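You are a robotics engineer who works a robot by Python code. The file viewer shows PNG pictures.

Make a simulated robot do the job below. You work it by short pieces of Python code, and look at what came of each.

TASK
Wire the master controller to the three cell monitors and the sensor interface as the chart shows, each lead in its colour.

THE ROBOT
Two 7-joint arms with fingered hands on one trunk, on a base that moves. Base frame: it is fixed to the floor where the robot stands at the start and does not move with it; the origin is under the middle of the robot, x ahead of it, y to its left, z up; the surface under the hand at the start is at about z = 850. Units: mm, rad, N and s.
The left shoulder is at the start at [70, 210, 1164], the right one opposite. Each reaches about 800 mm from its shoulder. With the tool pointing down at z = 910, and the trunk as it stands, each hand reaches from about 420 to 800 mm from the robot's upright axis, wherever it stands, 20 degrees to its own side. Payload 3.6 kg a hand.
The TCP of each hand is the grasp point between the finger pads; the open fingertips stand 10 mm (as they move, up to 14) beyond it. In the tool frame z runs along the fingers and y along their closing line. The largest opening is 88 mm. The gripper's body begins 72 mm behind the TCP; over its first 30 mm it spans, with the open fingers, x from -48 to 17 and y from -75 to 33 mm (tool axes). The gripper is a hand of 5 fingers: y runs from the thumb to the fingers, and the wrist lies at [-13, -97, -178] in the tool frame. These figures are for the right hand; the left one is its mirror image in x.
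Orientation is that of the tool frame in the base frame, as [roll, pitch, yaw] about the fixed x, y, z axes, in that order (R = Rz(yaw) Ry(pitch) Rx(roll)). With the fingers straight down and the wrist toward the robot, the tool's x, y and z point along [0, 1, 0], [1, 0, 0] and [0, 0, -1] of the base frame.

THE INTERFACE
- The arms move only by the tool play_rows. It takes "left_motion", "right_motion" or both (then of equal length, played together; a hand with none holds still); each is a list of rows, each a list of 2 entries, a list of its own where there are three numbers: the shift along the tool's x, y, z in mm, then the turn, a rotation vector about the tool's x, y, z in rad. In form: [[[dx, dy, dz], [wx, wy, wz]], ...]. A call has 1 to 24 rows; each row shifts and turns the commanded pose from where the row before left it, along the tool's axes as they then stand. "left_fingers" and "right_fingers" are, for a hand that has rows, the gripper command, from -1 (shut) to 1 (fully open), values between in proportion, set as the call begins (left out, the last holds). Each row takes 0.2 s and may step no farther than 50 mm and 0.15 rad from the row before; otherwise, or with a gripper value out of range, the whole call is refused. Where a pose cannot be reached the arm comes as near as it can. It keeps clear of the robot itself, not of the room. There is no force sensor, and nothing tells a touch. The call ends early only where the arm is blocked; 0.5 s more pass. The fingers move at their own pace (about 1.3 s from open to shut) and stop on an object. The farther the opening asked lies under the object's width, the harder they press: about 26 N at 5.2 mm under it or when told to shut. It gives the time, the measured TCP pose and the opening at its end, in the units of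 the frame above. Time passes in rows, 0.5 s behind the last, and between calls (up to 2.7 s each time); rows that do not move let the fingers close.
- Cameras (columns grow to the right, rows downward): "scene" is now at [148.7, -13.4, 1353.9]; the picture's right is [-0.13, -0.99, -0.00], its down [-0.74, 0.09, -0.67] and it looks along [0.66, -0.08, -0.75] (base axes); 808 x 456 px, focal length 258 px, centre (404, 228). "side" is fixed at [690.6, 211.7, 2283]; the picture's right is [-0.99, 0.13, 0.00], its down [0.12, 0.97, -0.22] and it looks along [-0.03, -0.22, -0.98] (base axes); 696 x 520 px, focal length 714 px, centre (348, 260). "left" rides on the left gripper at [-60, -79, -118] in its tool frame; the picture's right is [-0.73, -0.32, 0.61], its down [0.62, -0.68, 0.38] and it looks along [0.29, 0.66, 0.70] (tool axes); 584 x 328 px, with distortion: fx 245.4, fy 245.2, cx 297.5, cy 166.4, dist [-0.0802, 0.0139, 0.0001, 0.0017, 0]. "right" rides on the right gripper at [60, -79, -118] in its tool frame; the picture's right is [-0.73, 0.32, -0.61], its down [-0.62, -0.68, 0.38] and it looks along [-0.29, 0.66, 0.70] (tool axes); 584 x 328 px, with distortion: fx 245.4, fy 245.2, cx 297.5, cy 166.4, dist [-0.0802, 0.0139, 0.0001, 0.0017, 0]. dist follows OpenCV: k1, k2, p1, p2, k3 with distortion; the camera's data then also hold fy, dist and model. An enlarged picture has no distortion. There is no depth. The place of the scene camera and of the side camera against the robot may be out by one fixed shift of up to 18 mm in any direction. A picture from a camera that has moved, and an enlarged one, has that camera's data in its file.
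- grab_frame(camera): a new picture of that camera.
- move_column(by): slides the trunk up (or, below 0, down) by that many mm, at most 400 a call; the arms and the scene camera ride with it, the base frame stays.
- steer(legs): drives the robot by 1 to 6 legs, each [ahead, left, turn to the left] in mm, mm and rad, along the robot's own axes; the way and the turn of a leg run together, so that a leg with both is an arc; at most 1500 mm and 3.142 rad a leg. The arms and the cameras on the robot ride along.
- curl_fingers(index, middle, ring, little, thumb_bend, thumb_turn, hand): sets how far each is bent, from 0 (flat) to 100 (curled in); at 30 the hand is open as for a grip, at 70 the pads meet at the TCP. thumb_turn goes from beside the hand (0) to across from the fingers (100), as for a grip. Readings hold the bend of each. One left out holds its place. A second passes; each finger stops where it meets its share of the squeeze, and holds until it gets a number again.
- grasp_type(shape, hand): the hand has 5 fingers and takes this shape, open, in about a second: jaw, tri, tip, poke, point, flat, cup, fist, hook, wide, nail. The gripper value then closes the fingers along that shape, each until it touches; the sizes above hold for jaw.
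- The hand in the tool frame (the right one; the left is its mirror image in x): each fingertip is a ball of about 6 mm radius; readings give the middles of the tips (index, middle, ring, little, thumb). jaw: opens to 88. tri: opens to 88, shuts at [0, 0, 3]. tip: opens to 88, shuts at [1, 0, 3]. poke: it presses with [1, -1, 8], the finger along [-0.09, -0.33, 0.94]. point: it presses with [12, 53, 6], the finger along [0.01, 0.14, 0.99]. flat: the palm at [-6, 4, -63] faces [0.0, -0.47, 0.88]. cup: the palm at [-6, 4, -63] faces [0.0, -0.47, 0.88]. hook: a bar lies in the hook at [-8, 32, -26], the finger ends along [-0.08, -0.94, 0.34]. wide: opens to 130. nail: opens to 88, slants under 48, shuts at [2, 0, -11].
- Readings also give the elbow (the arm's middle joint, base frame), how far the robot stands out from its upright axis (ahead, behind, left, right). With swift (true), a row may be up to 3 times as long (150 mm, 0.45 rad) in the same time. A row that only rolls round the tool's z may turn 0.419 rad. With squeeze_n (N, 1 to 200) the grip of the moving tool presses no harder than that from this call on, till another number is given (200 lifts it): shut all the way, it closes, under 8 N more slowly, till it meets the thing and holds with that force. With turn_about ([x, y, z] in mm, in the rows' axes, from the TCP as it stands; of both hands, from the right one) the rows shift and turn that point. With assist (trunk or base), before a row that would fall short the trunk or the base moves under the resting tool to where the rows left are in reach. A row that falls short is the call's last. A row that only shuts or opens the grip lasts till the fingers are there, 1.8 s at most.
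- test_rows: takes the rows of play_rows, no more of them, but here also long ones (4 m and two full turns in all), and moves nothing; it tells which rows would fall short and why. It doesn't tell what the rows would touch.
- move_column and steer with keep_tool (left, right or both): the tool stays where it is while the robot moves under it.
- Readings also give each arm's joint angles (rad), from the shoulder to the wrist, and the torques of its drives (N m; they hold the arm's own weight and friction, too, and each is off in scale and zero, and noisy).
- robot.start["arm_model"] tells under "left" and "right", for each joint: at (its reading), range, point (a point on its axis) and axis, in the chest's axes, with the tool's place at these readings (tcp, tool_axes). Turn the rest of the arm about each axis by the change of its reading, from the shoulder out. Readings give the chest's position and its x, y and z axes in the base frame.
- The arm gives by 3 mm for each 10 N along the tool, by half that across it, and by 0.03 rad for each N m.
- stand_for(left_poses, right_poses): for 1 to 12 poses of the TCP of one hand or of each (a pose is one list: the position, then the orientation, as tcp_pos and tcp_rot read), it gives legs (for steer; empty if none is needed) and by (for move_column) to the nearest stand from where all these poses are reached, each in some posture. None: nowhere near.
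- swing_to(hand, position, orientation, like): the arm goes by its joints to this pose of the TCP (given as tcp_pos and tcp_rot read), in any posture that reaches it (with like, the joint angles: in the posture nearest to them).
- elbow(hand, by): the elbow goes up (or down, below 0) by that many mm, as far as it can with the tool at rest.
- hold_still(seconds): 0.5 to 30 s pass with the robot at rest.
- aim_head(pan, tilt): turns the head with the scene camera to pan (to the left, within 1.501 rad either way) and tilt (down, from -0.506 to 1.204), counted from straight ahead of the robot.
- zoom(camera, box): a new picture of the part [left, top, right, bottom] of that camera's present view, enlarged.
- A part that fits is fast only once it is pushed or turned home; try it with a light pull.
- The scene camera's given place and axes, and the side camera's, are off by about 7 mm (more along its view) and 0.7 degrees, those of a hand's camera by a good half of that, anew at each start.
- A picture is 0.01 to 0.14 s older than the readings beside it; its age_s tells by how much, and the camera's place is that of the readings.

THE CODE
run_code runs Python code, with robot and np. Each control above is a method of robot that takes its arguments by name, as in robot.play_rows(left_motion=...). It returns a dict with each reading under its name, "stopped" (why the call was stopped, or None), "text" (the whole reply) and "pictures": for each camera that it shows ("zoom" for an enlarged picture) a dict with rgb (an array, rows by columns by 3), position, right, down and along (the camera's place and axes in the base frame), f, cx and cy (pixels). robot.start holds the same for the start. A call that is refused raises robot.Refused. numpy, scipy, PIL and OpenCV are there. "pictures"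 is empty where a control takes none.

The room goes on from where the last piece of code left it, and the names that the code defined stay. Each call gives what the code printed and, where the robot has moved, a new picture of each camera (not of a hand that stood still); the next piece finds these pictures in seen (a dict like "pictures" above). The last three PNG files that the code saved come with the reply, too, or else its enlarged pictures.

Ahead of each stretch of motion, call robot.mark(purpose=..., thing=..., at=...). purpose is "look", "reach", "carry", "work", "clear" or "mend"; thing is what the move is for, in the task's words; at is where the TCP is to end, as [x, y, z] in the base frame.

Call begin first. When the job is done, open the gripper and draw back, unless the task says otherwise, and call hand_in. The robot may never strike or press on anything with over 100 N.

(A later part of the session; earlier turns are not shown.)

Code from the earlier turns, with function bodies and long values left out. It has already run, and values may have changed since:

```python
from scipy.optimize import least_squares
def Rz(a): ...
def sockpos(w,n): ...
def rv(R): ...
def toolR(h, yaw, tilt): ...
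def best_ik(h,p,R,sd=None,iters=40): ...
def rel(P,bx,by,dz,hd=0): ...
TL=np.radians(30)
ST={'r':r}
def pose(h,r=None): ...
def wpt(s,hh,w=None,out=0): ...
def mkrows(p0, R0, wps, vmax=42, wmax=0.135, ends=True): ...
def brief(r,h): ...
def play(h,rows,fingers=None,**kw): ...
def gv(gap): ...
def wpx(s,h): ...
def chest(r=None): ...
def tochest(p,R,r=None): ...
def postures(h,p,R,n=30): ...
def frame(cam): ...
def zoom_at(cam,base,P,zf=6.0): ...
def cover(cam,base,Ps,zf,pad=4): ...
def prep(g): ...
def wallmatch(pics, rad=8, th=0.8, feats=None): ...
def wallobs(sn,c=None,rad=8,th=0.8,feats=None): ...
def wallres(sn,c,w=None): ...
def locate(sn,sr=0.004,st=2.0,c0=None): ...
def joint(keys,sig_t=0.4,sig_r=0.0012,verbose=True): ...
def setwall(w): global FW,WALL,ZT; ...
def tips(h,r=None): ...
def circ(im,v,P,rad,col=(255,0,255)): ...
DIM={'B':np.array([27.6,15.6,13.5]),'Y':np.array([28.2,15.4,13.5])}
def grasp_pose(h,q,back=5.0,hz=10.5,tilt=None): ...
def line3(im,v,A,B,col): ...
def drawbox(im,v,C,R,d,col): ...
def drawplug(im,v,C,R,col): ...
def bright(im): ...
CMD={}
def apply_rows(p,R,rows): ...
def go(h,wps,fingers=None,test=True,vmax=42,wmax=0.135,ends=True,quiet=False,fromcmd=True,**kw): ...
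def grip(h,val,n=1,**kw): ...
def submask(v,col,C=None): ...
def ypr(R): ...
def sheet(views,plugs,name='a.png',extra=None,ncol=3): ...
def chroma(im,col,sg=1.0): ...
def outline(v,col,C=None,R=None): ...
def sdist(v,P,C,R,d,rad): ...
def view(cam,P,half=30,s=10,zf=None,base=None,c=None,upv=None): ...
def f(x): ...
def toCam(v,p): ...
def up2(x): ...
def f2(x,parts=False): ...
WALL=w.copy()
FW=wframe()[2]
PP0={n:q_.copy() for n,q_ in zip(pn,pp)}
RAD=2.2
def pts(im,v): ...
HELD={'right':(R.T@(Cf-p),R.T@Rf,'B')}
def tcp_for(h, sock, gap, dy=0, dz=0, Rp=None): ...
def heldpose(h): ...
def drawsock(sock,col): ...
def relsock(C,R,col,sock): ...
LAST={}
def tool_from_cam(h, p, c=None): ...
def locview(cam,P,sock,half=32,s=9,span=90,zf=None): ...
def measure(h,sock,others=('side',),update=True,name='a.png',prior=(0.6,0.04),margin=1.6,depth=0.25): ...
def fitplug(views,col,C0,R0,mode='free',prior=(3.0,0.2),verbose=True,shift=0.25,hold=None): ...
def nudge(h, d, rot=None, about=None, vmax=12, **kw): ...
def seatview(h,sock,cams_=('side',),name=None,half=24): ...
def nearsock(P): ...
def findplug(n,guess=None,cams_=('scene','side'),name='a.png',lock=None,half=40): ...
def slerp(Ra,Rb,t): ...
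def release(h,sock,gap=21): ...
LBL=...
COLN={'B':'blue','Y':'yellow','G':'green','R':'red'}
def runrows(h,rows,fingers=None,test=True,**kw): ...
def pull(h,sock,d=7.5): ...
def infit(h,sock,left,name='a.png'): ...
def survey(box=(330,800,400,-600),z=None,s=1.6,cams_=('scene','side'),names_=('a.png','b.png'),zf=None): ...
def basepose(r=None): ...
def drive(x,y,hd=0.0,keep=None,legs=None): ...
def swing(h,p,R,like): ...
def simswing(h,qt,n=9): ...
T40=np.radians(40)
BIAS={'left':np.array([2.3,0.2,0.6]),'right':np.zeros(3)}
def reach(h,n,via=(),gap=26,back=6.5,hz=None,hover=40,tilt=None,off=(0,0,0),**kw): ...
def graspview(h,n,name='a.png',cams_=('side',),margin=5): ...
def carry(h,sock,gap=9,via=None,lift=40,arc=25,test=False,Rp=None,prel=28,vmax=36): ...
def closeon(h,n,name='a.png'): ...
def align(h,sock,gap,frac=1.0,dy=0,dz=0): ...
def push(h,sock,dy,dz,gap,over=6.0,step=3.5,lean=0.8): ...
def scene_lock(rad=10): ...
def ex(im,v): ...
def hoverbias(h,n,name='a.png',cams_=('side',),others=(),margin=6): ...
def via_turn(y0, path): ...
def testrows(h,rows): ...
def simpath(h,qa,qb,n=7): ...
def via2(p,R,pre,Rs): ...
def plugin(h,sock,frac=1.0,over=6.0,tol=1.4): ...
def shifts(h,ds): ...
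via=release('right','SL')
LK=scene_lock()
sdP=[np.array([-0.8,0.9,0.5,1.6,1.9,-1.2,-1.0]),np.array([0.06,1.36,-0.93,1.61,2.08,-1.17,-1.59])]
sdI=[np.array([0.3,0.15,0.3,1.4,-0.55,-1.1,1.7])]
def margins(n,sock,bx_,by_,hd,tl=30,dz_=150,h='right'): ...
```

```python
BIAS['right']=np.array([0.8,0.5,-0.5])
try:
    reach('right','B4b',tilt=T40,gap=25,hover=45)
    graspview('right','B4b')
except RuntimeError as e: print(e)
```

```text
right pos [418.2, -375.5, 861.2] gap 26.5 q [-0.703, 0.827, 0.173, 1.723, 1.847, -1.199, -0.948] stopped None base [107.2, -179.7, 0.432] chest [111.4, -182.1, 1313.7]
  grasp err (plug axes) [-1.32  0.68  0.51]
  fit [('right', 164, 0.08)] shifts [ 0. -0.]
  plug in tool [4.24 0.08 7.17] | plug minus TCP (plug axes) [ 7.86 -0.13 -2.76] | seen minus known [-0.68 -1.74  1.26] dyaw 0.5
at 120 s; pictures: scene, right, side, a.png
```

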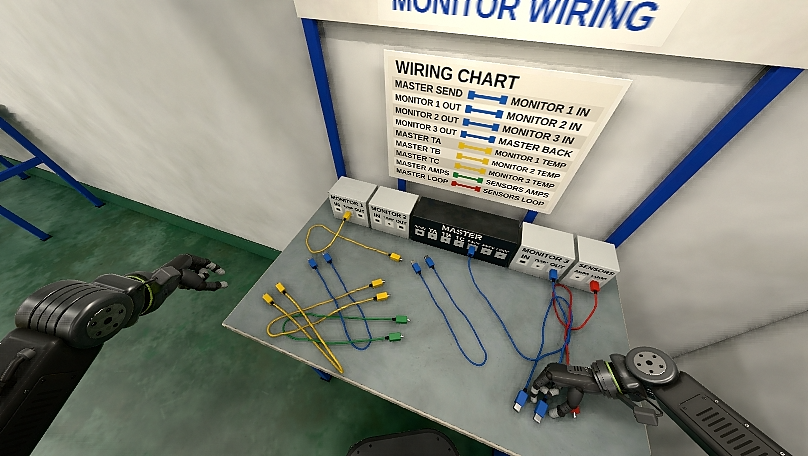

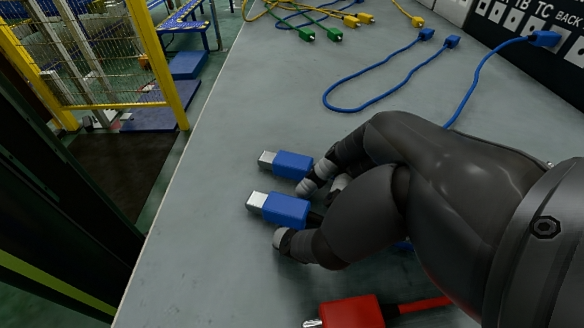

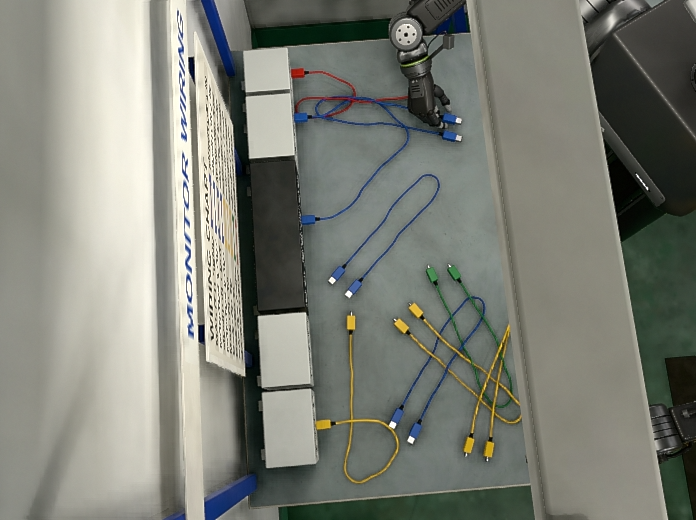

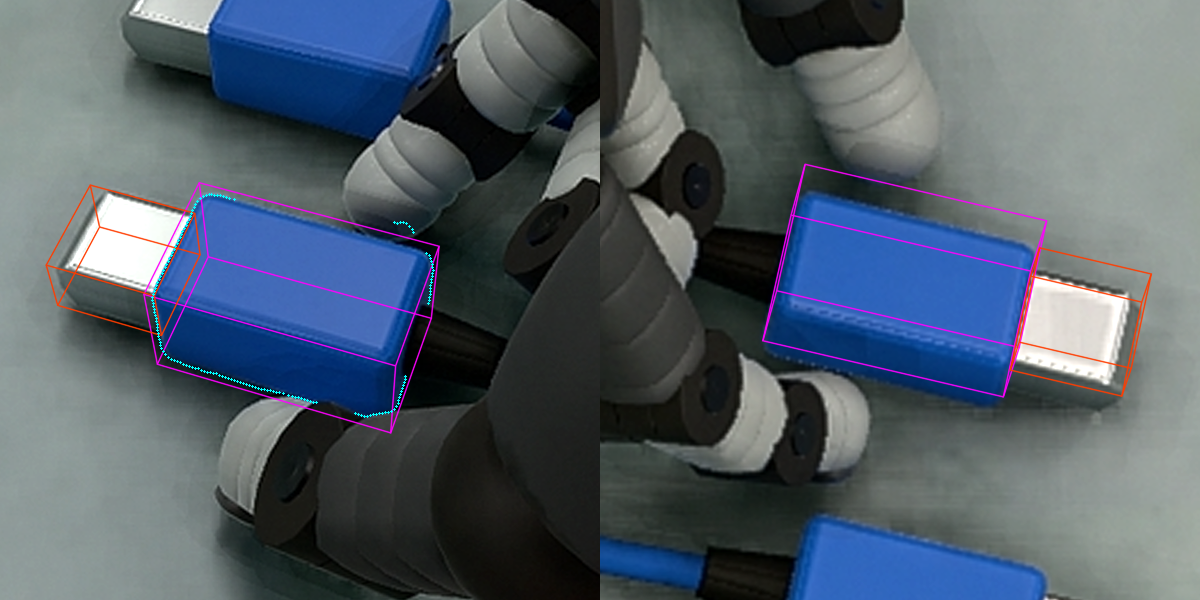

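```python
closeon('right','B4b','a.png')
robot.mark(purpose='carry',thing='blue lead to MONITOR 3 IN',at=tcp_for('right','M3IN',10)[0].tolist())
p,R=CMD['right']; y0=PP0['B4b'][2]
go('right',[(p+[3,0,45],R),(np.array([480,-375,940.]),Rz(np.radians(120)-y0)@R),(np.array([545,-355,945.]),Rz(np.radians(80)-y0)@R)])
drive(100,80,0,keep='right')
CMD['right']=pose('right'); CMD['left']=pose('left'); brief(ST['r'],'right')
rowsR=carry('right','M3IN',gap=11,arc=0,test=True); testrows('right',rowsR)
```

```text
gap 11.0 tips [0.6, 11.3, 3.4] [0.0, -10.5, 2.7] pos [417.8, -375.7, 861.0] None
  fit [('right', 121, 0.05)] shifts [-0.  0.]
  held [ 4.17 -0.51  6.48] was [4.24 0.08 7.17] turned [0.1  0.59 1.28]
right pos [543.3, -355.6, 945.5] gap 10.9 q [-0.78, 0.318, 0.515, 2.234, 0.901, -0.724, 0.527] stopped None base [107.2, -179.7, 0.432] chest [109.4, -181.2, 1315.5]
  err [-1.7 -0.6  0.5] [0.01 0.11 0.08] 13 rows
base [103.4  75.9] heading -0.38 stopped None
   left reading-cmd [-0.71  0.56  0.3 ]
right pos [540.3, -361.7, 944.8] gap 10.9 q [-0.232, 0.813, 0.309, 1.492, 1.613, -0.946, -0.127] stopped None base [103.4, 75.9, -0.006] chest [104.1, 74.1, 1315.7]
every row is in reach
right fingertips at the last pose, as now bent (base frame): [[699.0, -326.0, 903.0], [660.0, -310.0, 938.0], [646.0, -306.0, 933.0], [636.0, -304.0, 929.0], [700.0, -304.0, 903.0]]
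at 131 s; pictures: scene, right, left, side, a.png
```

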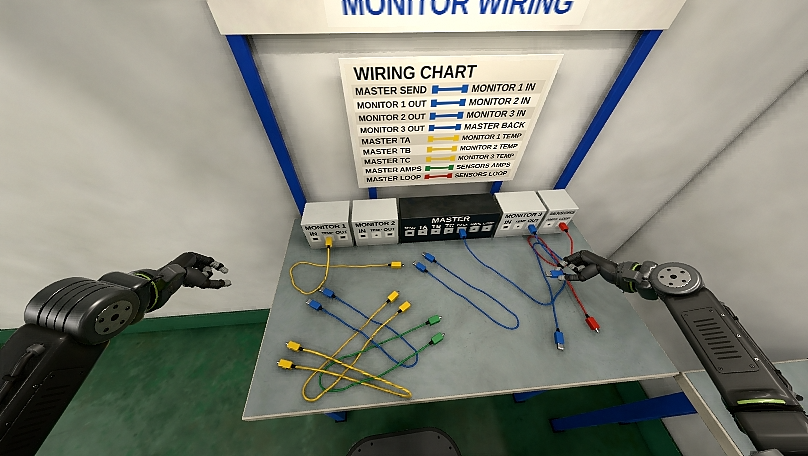

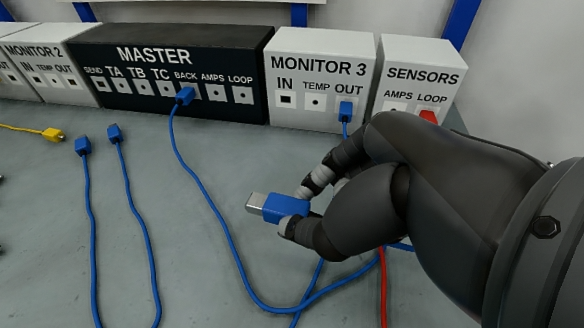

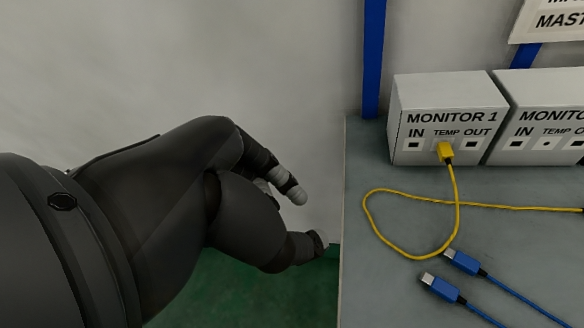

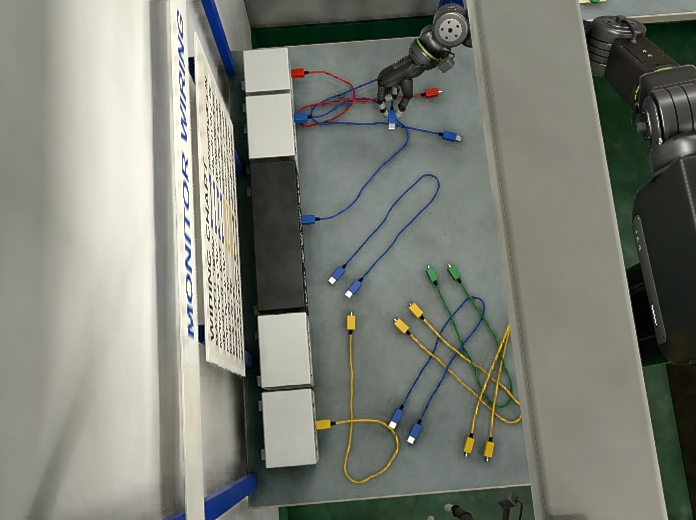

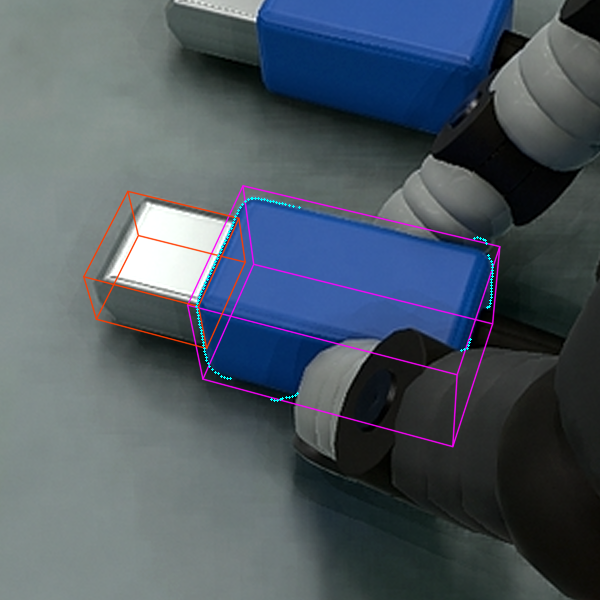

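```python
def inhand(h,name='b.png',depth=0.6):
    c,Rh,col=HELD[h]; base=frame(h); pw,Rw=tool_from_cam(h,base)
    v=view(h,pw+Rw@(c+Rh[:,0]*5),32,300/32,zf=3,base=base); pw,Rw=tool_from_cam(h,v['tiles'][0]); C0=pw+Rw@c; R0=Rw@Rh
    los=(C0-v['position'])/np.linalg.norm(C0-v['position']); v['margin']=4
    C,R=fitplug([v],col,C0,R0,prior=(1.5,0.15),shift=0.02,hold=(los,depth),verbose=False)
    v['margin']=1.5; C,R=fitplug([v],col,C,R,prior=(0.8,0.05),shift=0.02,hold=(los,depth))
    print('  held',Rw.T@(C-pw),'was',c,'turned',np.degrees(rv(R0.T@R))); HELD[h]=(Rw.T@(C-pw),Rw.T@R,col)
    sheet([v],[(C,R,col)],name,extra=pts)
inhand('right')
BIAS['right']=np.array([0.5,0.5,0.])
carry('right','M3IN',gap=13,arc=0)
measure('right','M3IN',prior=(1.2,0.08),margin=2.5,depth=0.5)
```

```text
fit [('right', 165, 0.05)] shifts [0. 0.]
  held [3.77 0.31 7.8 ] was [ 4.17 -0.51  6.48] turned [-1.28  1.66 -0.48]
right pos [695.5, -314.8, 905.4] gap 10.6 q [0.279, 0.229, -0.054, 1.384, -0.539, -1.126, 2.058] stopped None base [103.4, 75.8, -0.006] chest [104.8, 75.1, 1314.7]
   right wall feats 10 rms 0.07 corr [-1.43  0.19  0.67] [-0.04 -0.18  0.06]
  as held: [-11.17   0.3    1.7 ] [ 0.15 -0.2   0.24]
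  fit [('right', 171, 0.04)] shifts [ 0. -0.]
  TIP vs socket [-11.14   0.68   2.13] ypr [ 0.87 -1.84  1.04] | moved in hand [-0.19 -0.04  0.29] turned [ 0.82 -1.64  0.73]
at 136 s; pictures: scene, right, side, b.png, a.png
```

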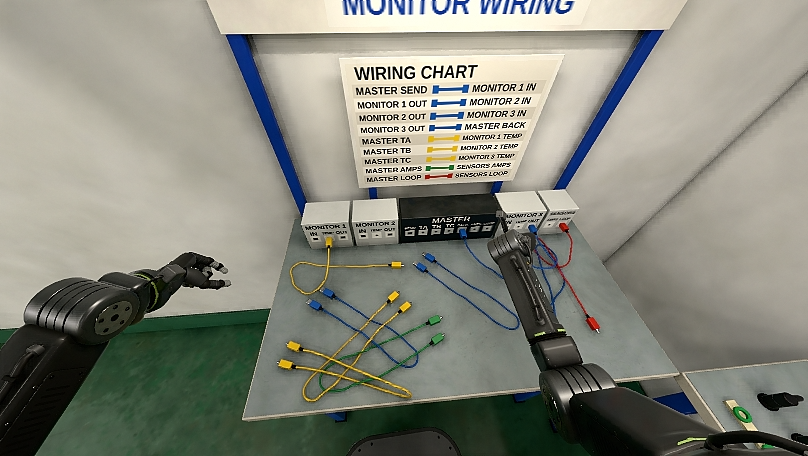

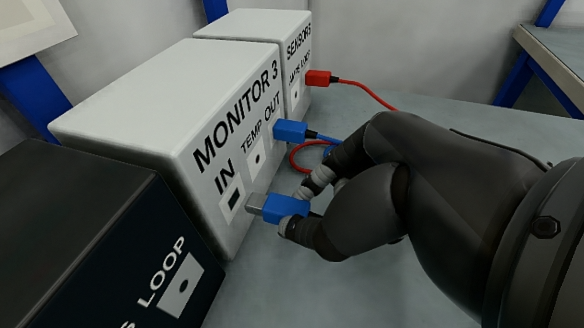

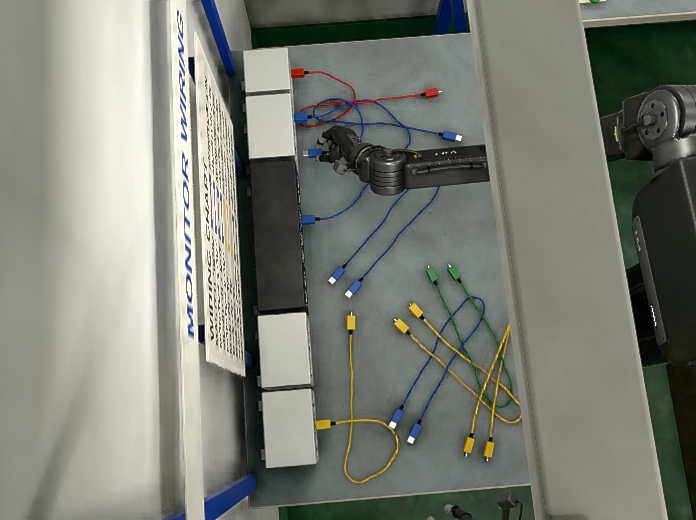

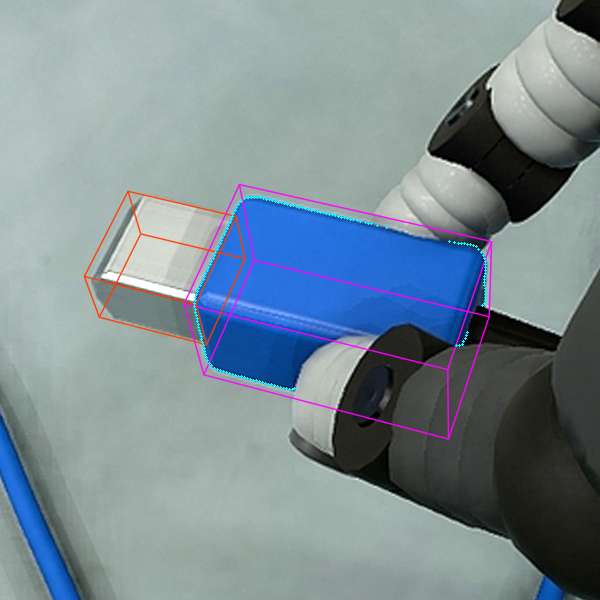

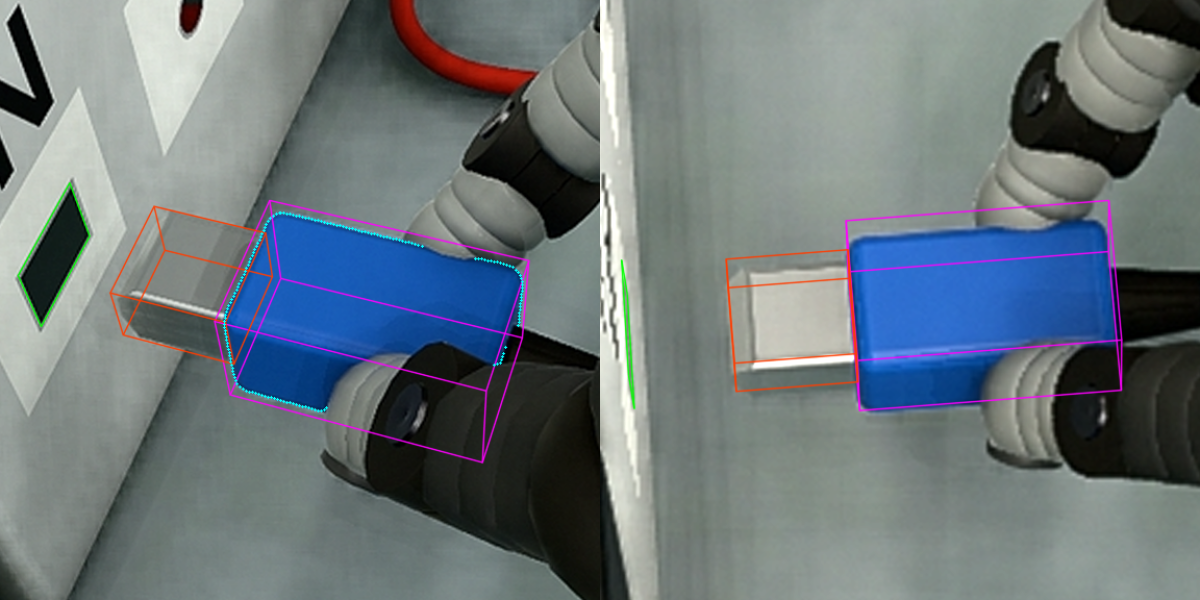

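```python
def plugin(h,sock,frac=1.0,over=6.5,tol=1.4,lean=None):
    Pn,Rn=align(h,sock,2.8,frac); go(h,[(Pn,Rn)],wmax=0.06,vmax=8)
    e,a=measure(h,sock,depth=0.4,name='b.png')
    if max(abs(e[1]),abs(e[2]))>tol or np.abs(a[:2]).max()>3.5 or abs(a[2])>5: print('NOT PUSHED'); return False
    push(h,sock,-e[1],-e[2],-e[0],over,lean=(1.6 if h=='right' else 0.6) if lean is None else lean); seatview(h,sock,name='a.png'); return True
plugin('right','M3IN')
```

```text
right pos [704.7, -314.2, 903.8] gap 10.6 q [0.328, 0.218, -0.068, 1.318, -0.571, -1.141, 2.059] stopped None base [103.4, 75.8, -0.006] chest [105.1, 75.3, 1314.7]
  err [1.99 0.41 0.76] [-0.12 -0.25 -0.04] 2 rows
   right wall feats 9 rms 0.07 corr [ 0.18  1.11 -0.28] [ 0.   -0.28 -0.06]
  as held: [-2.84 -0.7  -0.9 ] [-0.03 -0.17 -0.27]
  fit [('right', 169, 0.04)] shifts [ 0. -0.]
  TIP vs socket [-2.86 -0.71 -0.94] ypr [-0.06 -0.03 -0.01] | moved in hand [-0.    0.   -0.04] turned [ 0.26  0.14 -0.03]
right pos [721.5, -314.3, 904.4] gap 11.0 q [0.403, 0.202, -0.075, 1.215, -0.586, -1.121, 2.072] stopped None base [103.3, 75.8, -0.006] chest [102.2, 73.6, 1315.9]
  give [-3.61 -1.15  0.42] torques [15.06, 1.05, -1.21, 5.78, -0.07, 2.13, 0.26] tips [-0.4, 11.2, 2.5] [-1.5, -10.4, 1.5]
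at 139 s; pictures: scene, right, side, b.png, a.png
```

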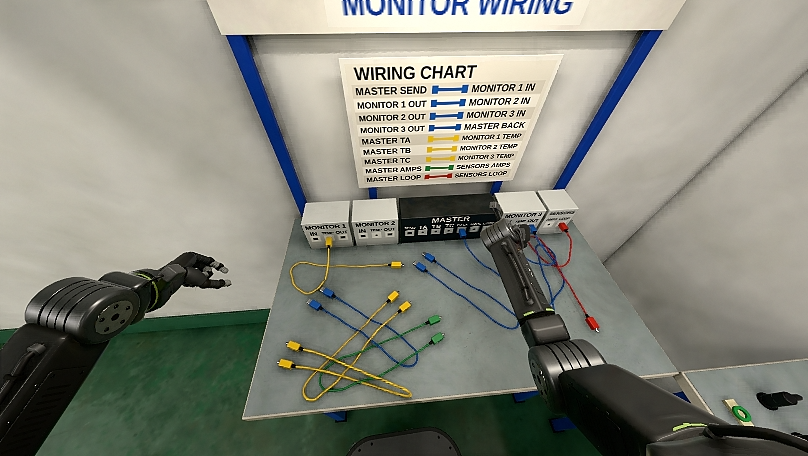

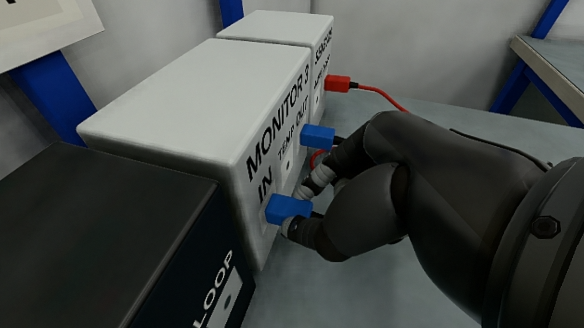

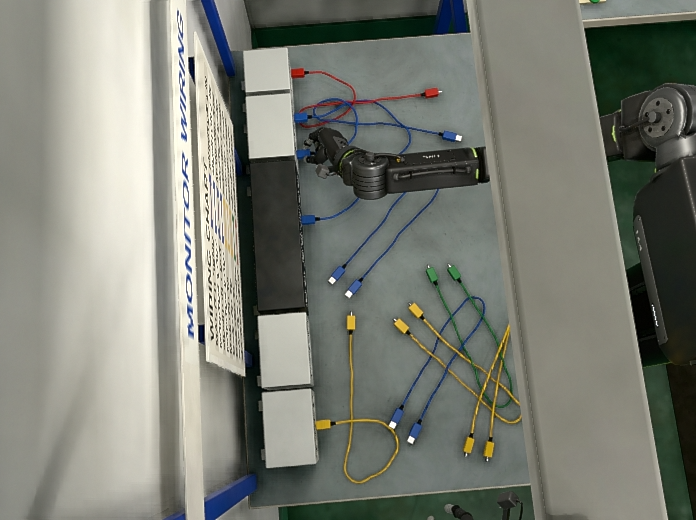

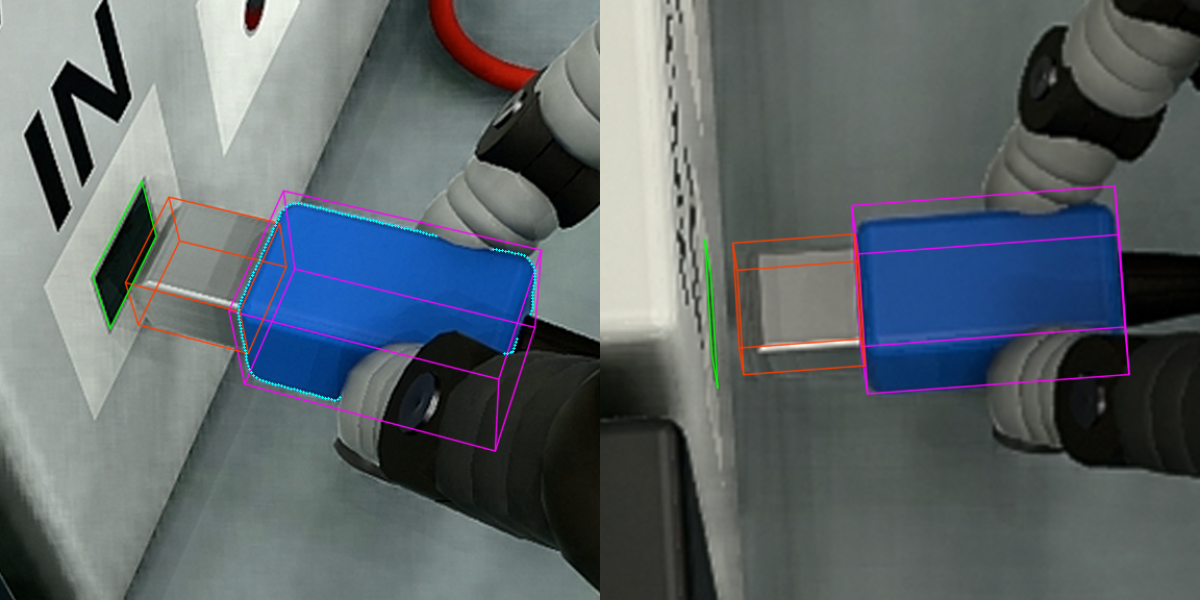

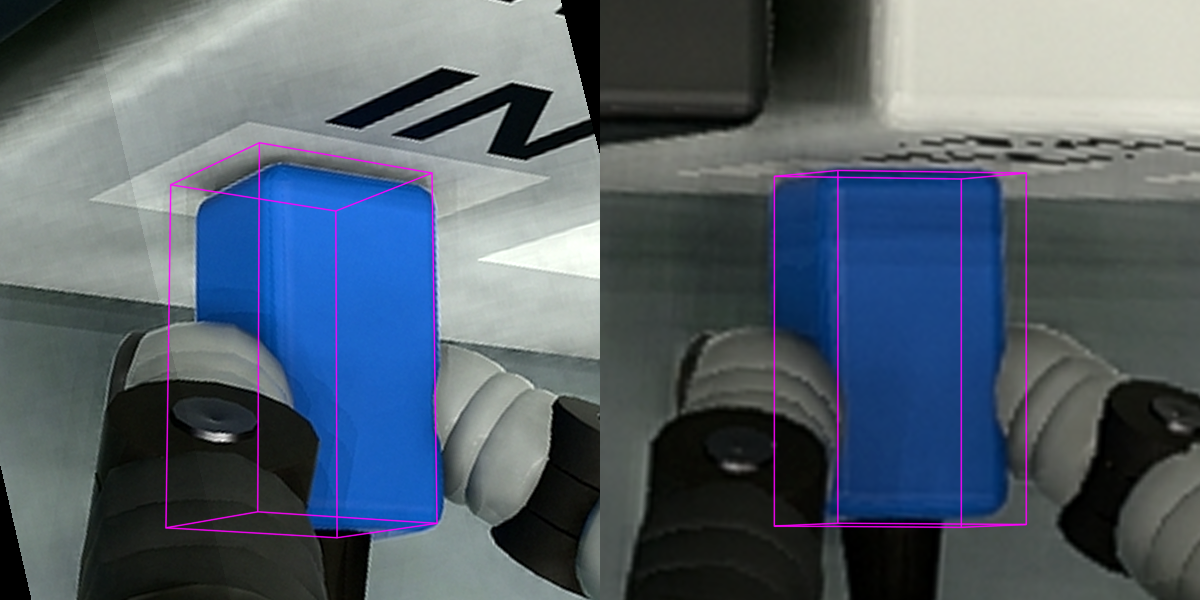

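```python
def seatfit(sock,col,v=None):
    # depth and skew of a seated plug as the fixed overhead camera sees it
    C0=sockpos(WALL,sock)-FW*14; R0=Rz(WALL[3]); v=v or view('side',C0,26,11); v['margin']=3.5
    P=outline(v,col,C0,R0)
    if P is None: print('  seat: hidden'); return None
    def f(x):
        e=sdist(v,P,C0+R0@np.array([x[0],x[1],0]),Rz(x[2]*0.05)@R0,DIM[col],RAD); return np.r_[e/0.2,x/5]
    x=least_squares(f,np.zeros(3),loss='cauchy').x
    print('  seat %s: out by %.2f mm, side %.2f, skew %.1f deg (%d pts)'%(sock,-x[0],x[1],np.degrees(x[2]*0.05),len(P))); return x
def tug(h,sock,d=9.0,lean=None):
    sg=1 if h=='right' else -1; lean=(1.4 if h=='right' else 0.4) if lean is None else lean
    robot.mark(purpose='work',thing='%s plug in %s'%(COLN[HELD[h][2]],LBL[sock]),at=pose(h)[0].tolist())
    shifts(h,[[-d*0.38,-sg*lean*0.4,0],[-d*0.37,-sg*lean*0.4,0],[-d*0.25,-sg*lean*0.2,0]])
    seatview(h,sock,name='c.png'); return seatfit(sock,HELD[h][2])
for s_,c_ in(('M3OUT','B'),('BACK','B'),('SL','R'),('M1T','Y')): seatfit(s_,c_)
tug('right','M3IN')
```

```text
seat M3OUT: out by -0.10 mm, side 1.27, skew 0.6 deg (290 pts)
  seat BACK: out by -0.23 mm, side 0.55, skew 0.9 deg (299 pts)
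  seat SL: out by 0.14 mm, side 1.44, skew 0.6 deg (325 pts)
  seat M1T: out by -0.30 mm, side -0.59, skew 1.8 deg (304 pts)
right pos [719.9, -314.2, 903.7] gap 10.5 q [0.382, 0.206, -0.07, 1.246, -0.583, -1.122, 2.066] stopped None base [103.6, 75.8, -0.005] chest [106.4, 75.1, 1314.1]
  give [ 3.79  0.28 -0.28] torques [9.44, 2.55, 0.24, 4.6, -0.08, 0.19, 0.04] tips [0.8, 10.6, 2.5] [0.6, -11.0, 2.0]
  seat M3IN: out by -0.30 mm, side 1.45, skew -0.0 deg (235 pts)
at 140 s; pictures: scene, side, c.png
```

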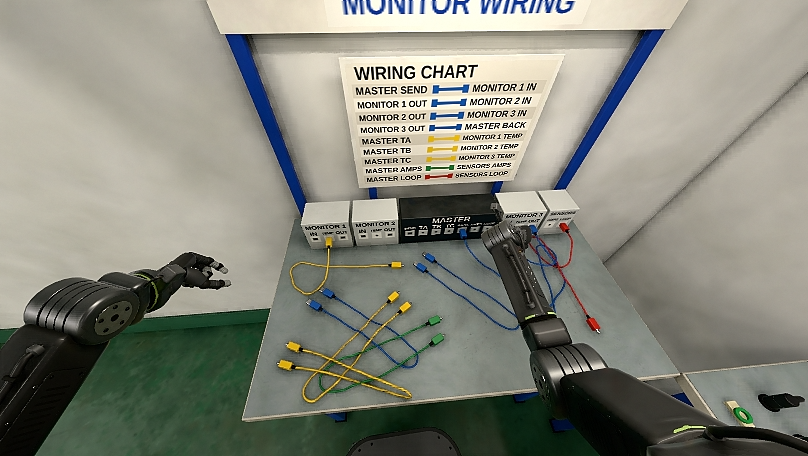

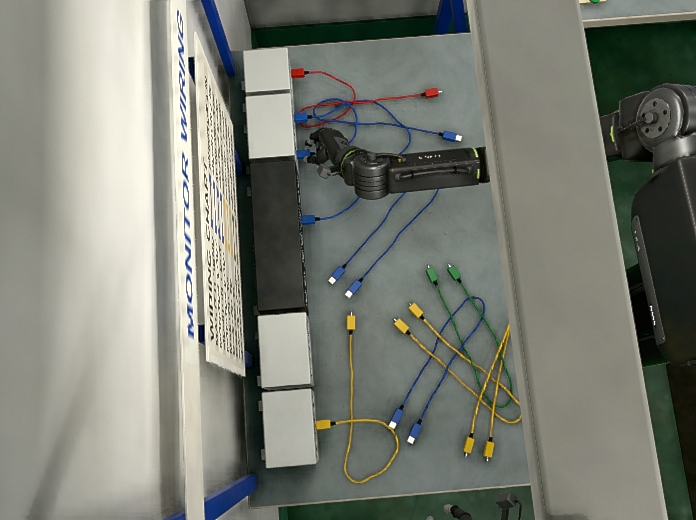

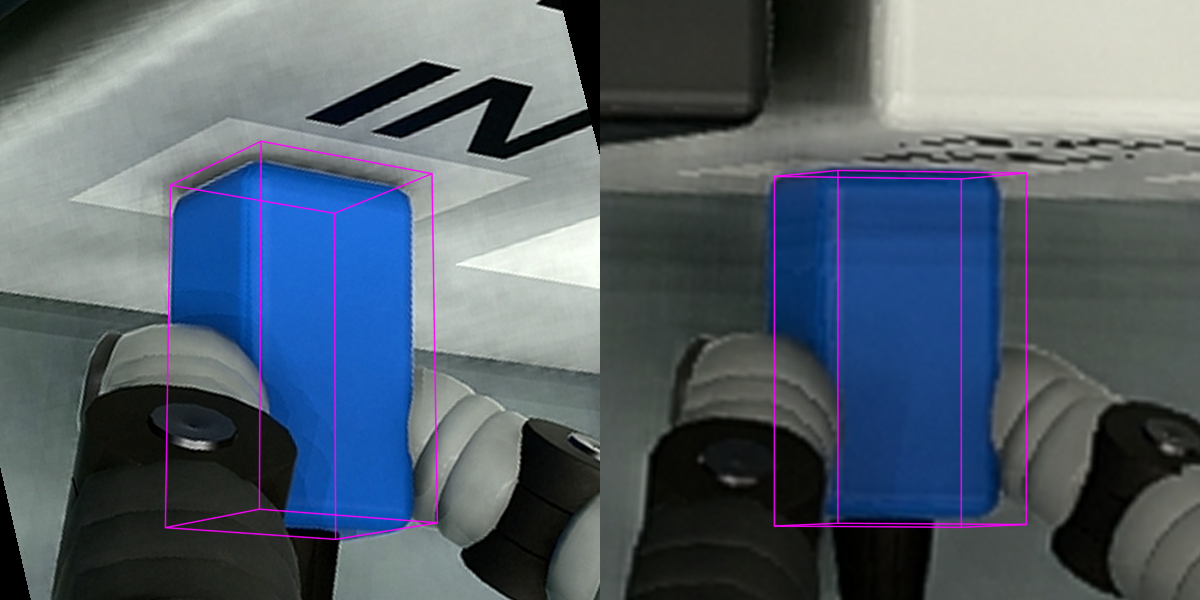

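```python
via=release('right','M3IN')
robot.mark(purpose='reach',thing='plug of the red lead',at=[446,-434,861])
go('right',via+[(np.array([610,-360,965.]),toolR('right',np.radians(50),TL)),(np.array([530,-420,965.]),toolR('right',np.radians(95),TL))])
drive(110,-160,25,keep='right'); CMD['right']=pose('right'); CMD['left']=pose('left'); brief(ST['r'],'right')
LK=scene_lock(); findplug('Ra',lock=LK); PP0['Ra'][2]%=2*np.pi
survey((370,760,-200,-580),s=2.4,cams_=('scene',),names_=('c.png',));
Pg,Rg=grasp_pose('right',PP0['Ra'],6.5,10.3)
go('right',[(Pg+[0,0,45],Rg),(Pg,Rg)],test='only')
```

```text
released gap 20.4 [718.5, -313.8, 904.2]
right pos [531.2, -419.0, 964.5] gap 23.2 q [-0.131, 1.087, 0.119, 1.269, 1.904, -1.052, -0.522] stopped None base [103.4, 75.8, -0.006] chest [103.5, 73.7, 1314.6]
  err [ 1.2  1.  -0.5] [ 0.4  -0.34 -0.05] 17 rows
base [ 114.3 -167. ] heading 25.05 stopped None
   left reading-cmd [-5.87  3.7   1.2 ]
right pos [530.4, -422.6, 965.9] gap 23.2 q [-1.127, 0.668, 0.735, 2.14, 1.417, -0.6, 0.14] stopped None base [114.3, -167.0, 0.437] chest [109.7, -165.6, 1314.9]
  scene feats 45 rms 0.05 corr [ 3.58 -3.76  3.24] [-0.01  0.08 -0.09]
  fit [('scene', 306, 0.09), ('side', 294, 0.06)] shifts [ 0.04 -0.09  0.06 -0.1 ]
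Ra [ 441.06 -434.75  857.38] yaw -176.8 | free fit [ 441.09 -435.19  856.35] [-177.07   -0.64    1.47]
15 every row is in reach
right fingertips at the last pose, as now bent (base frame): [[447.0, -418.0, 858.0], [475.0, -435.0, 892.0], [491.0, -437.0, 891.0], [502.0, -438.0, 890.0], [449.0, -451.0, 859.0]]
at 150 s; pictures: scene, right, left, side, a.png, c.png
```

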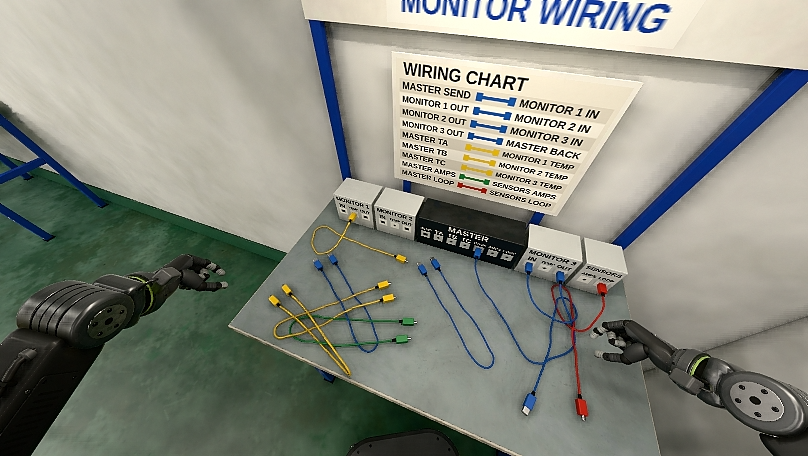

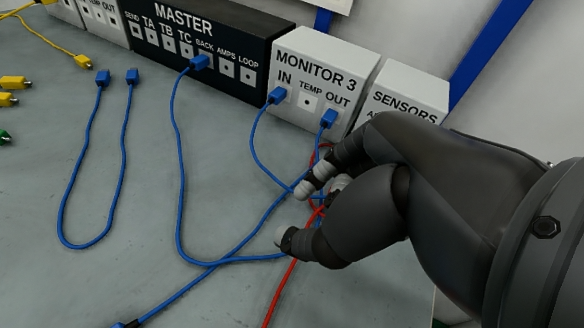

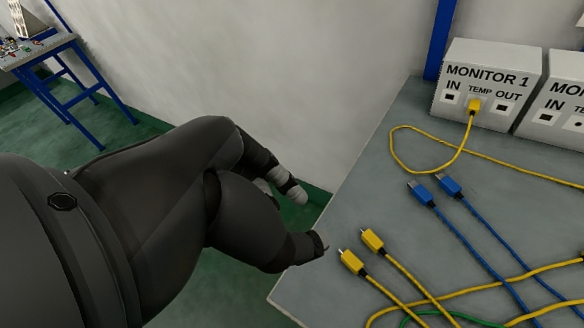

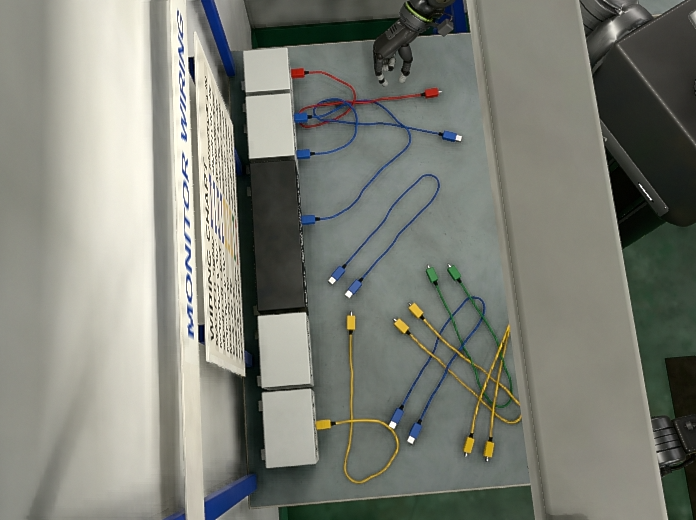

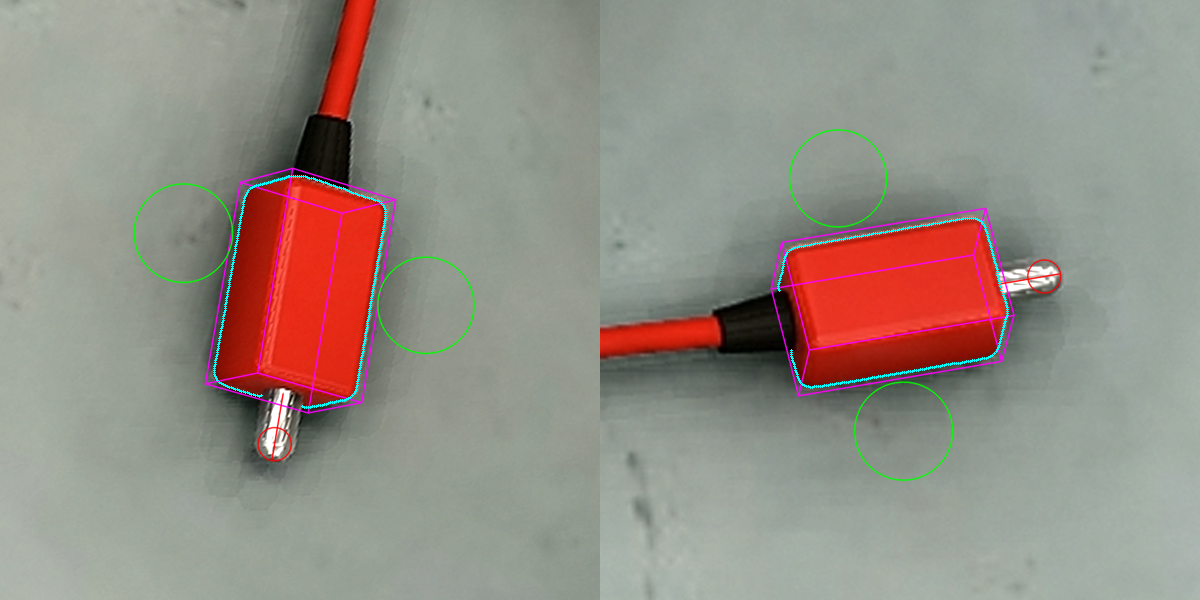

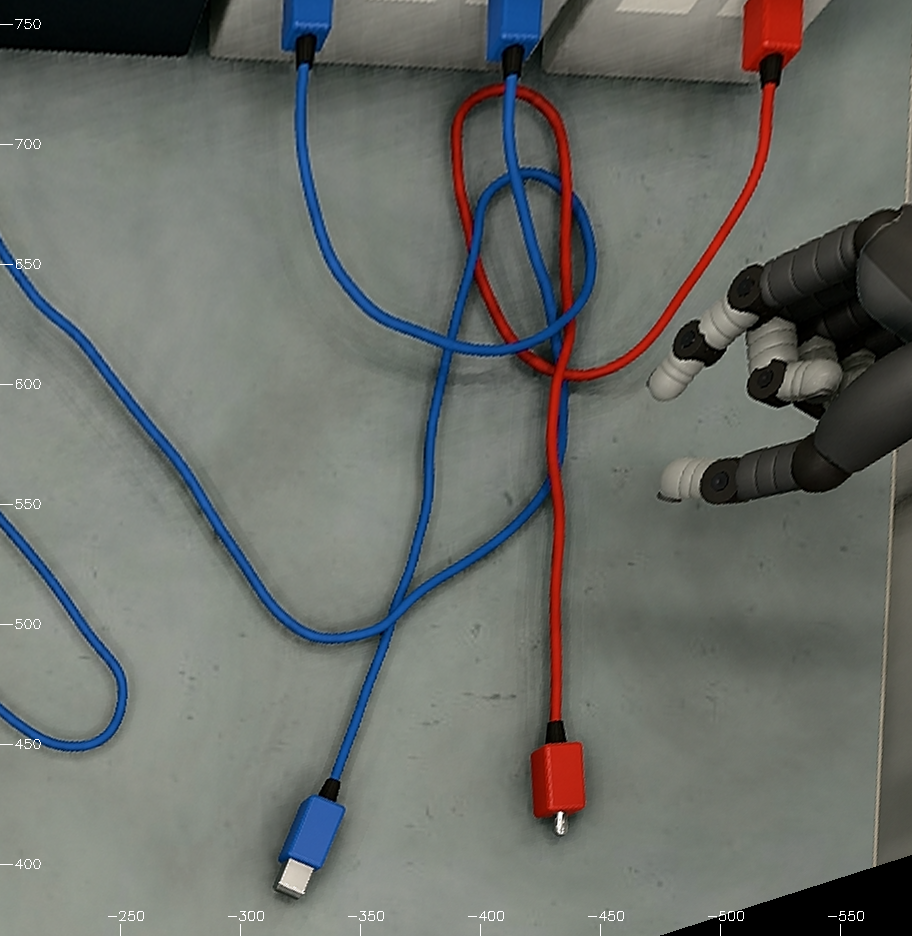

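```python
BIAS['right']=np.array([0.8,0.8,-0.5])
reach('right','Ra',tilt=np.radians(32),gap=26,hover=45)
graspview('right','Ra')
```

```text
right pos [447.6, -433.6, 859.4] gap 26.5 q [-0.51, 1.225, -0.213, 1.527, 2.079, -1.218, -1.435] stopped None base [114.3, -166.8, 0.437] chest [109.7, -164.1, 1316.0]
  grasp err (plug axes) [-0.93 -1.53 -1.62]
  fit [('right', 234, 0.05)] shifts [ 0. -0.]
  plug in tool [ 5.45 -0.98  7.76] | plug minus TCP (plug axes) [ 8.74  0.98 -3.68] | seen minus known [-2.7  -0.51 -0.6 ] dyaw -359.6
at 154 s; pictures: scene, right, side, a.png
```

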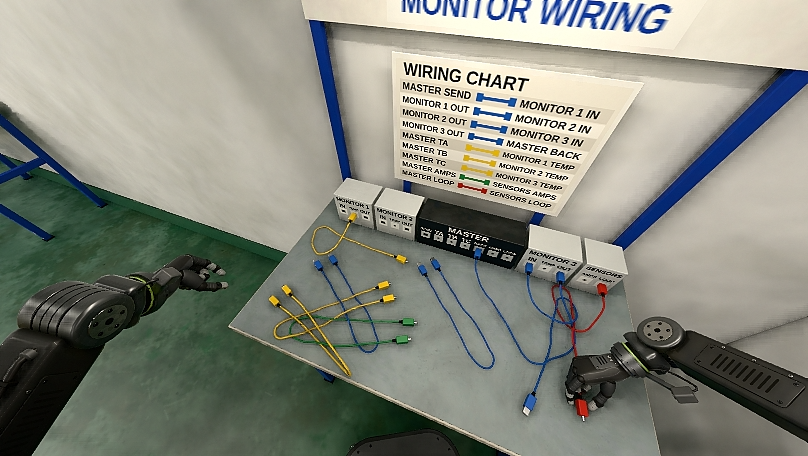

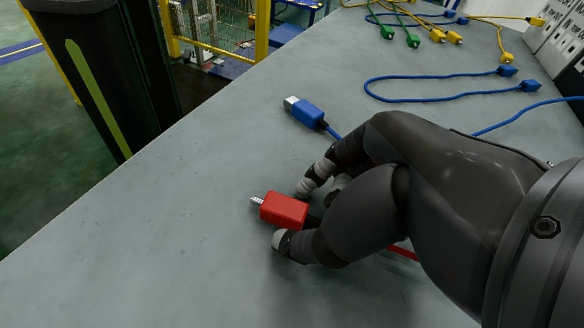

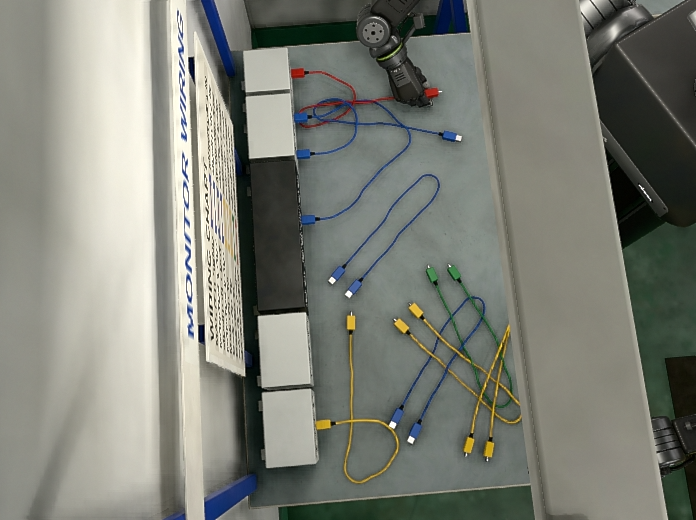

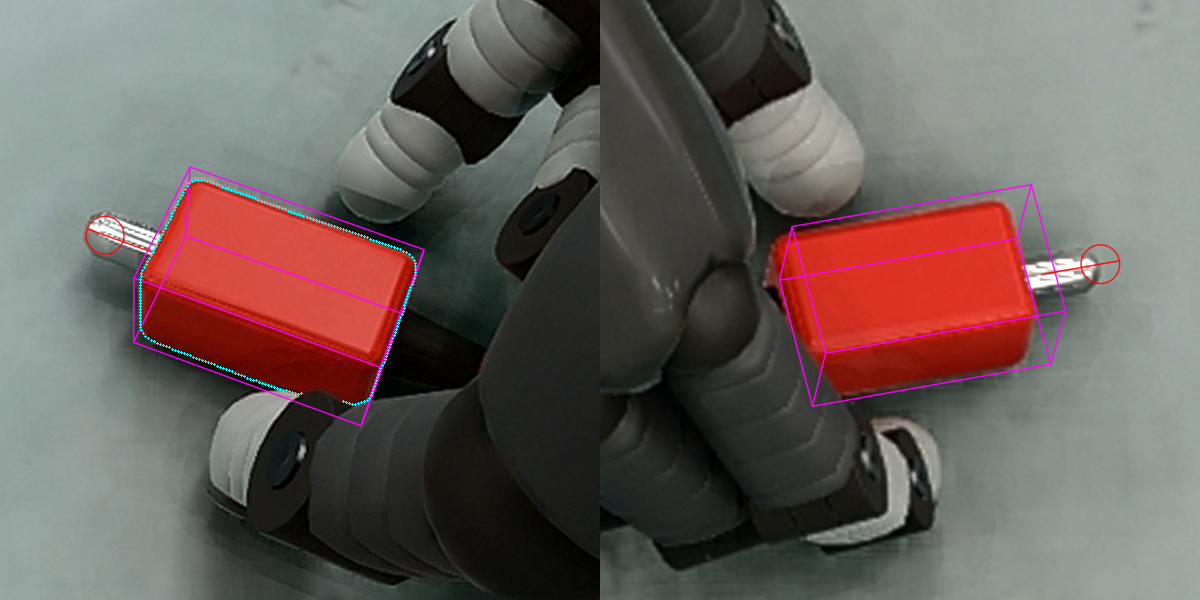

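```python
def trim(h,n,d,want=(6.5,0,-3.1),tol=(1.6,1.2,1.0)):
    e=np.array(d)-np.array(want)
    if (np.abs(e)>np.array(tol)).any():
        p,R=CMD[h]; dw=Rz(PP0[n][2])@e; go(h,[(p+dw,R)],quiet=True)
        c,Rh,col=LAST['gv']; LAST['gv']=(c-R.T@dw,Rh,col)
trim('right','Ra',[8.74,0.98,-3.68])
closeon('right','Ra','a.png')
robot.mark(purpose='carry',thing='red lead to MASTER LOOP',at=tcp_for('right','LOOP',10)[0].tolist())
p,R=CMD['right']; y0=PP0['Ra'][2]
wp=[(p+[3,0,45],R),(np.array([490,-425,935.]),Rz(np.radians(135)-y0)@R),(np.array([550,-385,945.]),Rz(np.radians(85)-y0)@R)]
go('right',wp,test='only')
```

```text
err [1.43 1.49 0.66] [-0.22 -0.1  -0.01] 1 rows
gap 12.4 tips [1.3, 12.1, 3.5] [1.1, -10.6, 1.0] pos [445.7, -435.3, 860.6] None
  fit [('right', 194, 0.04)] shifts [0. 0.]
  held [4.23 0.85 5.5 ] was [3.86 0.   6.08] turned [0.63 1.28 1.75]
16 every row is in reach
right fingertips at the last pose, as now bent (base frame): [[564.0, -383.0, 943.0], [547.0, -415.0, 981.0], [542.0, -429.0, 978.0], [541.0, -439.0, 978.0], [541.0, -381.0, 943.0]]
at 157 s; pictures: scene, right, side, a.png
```

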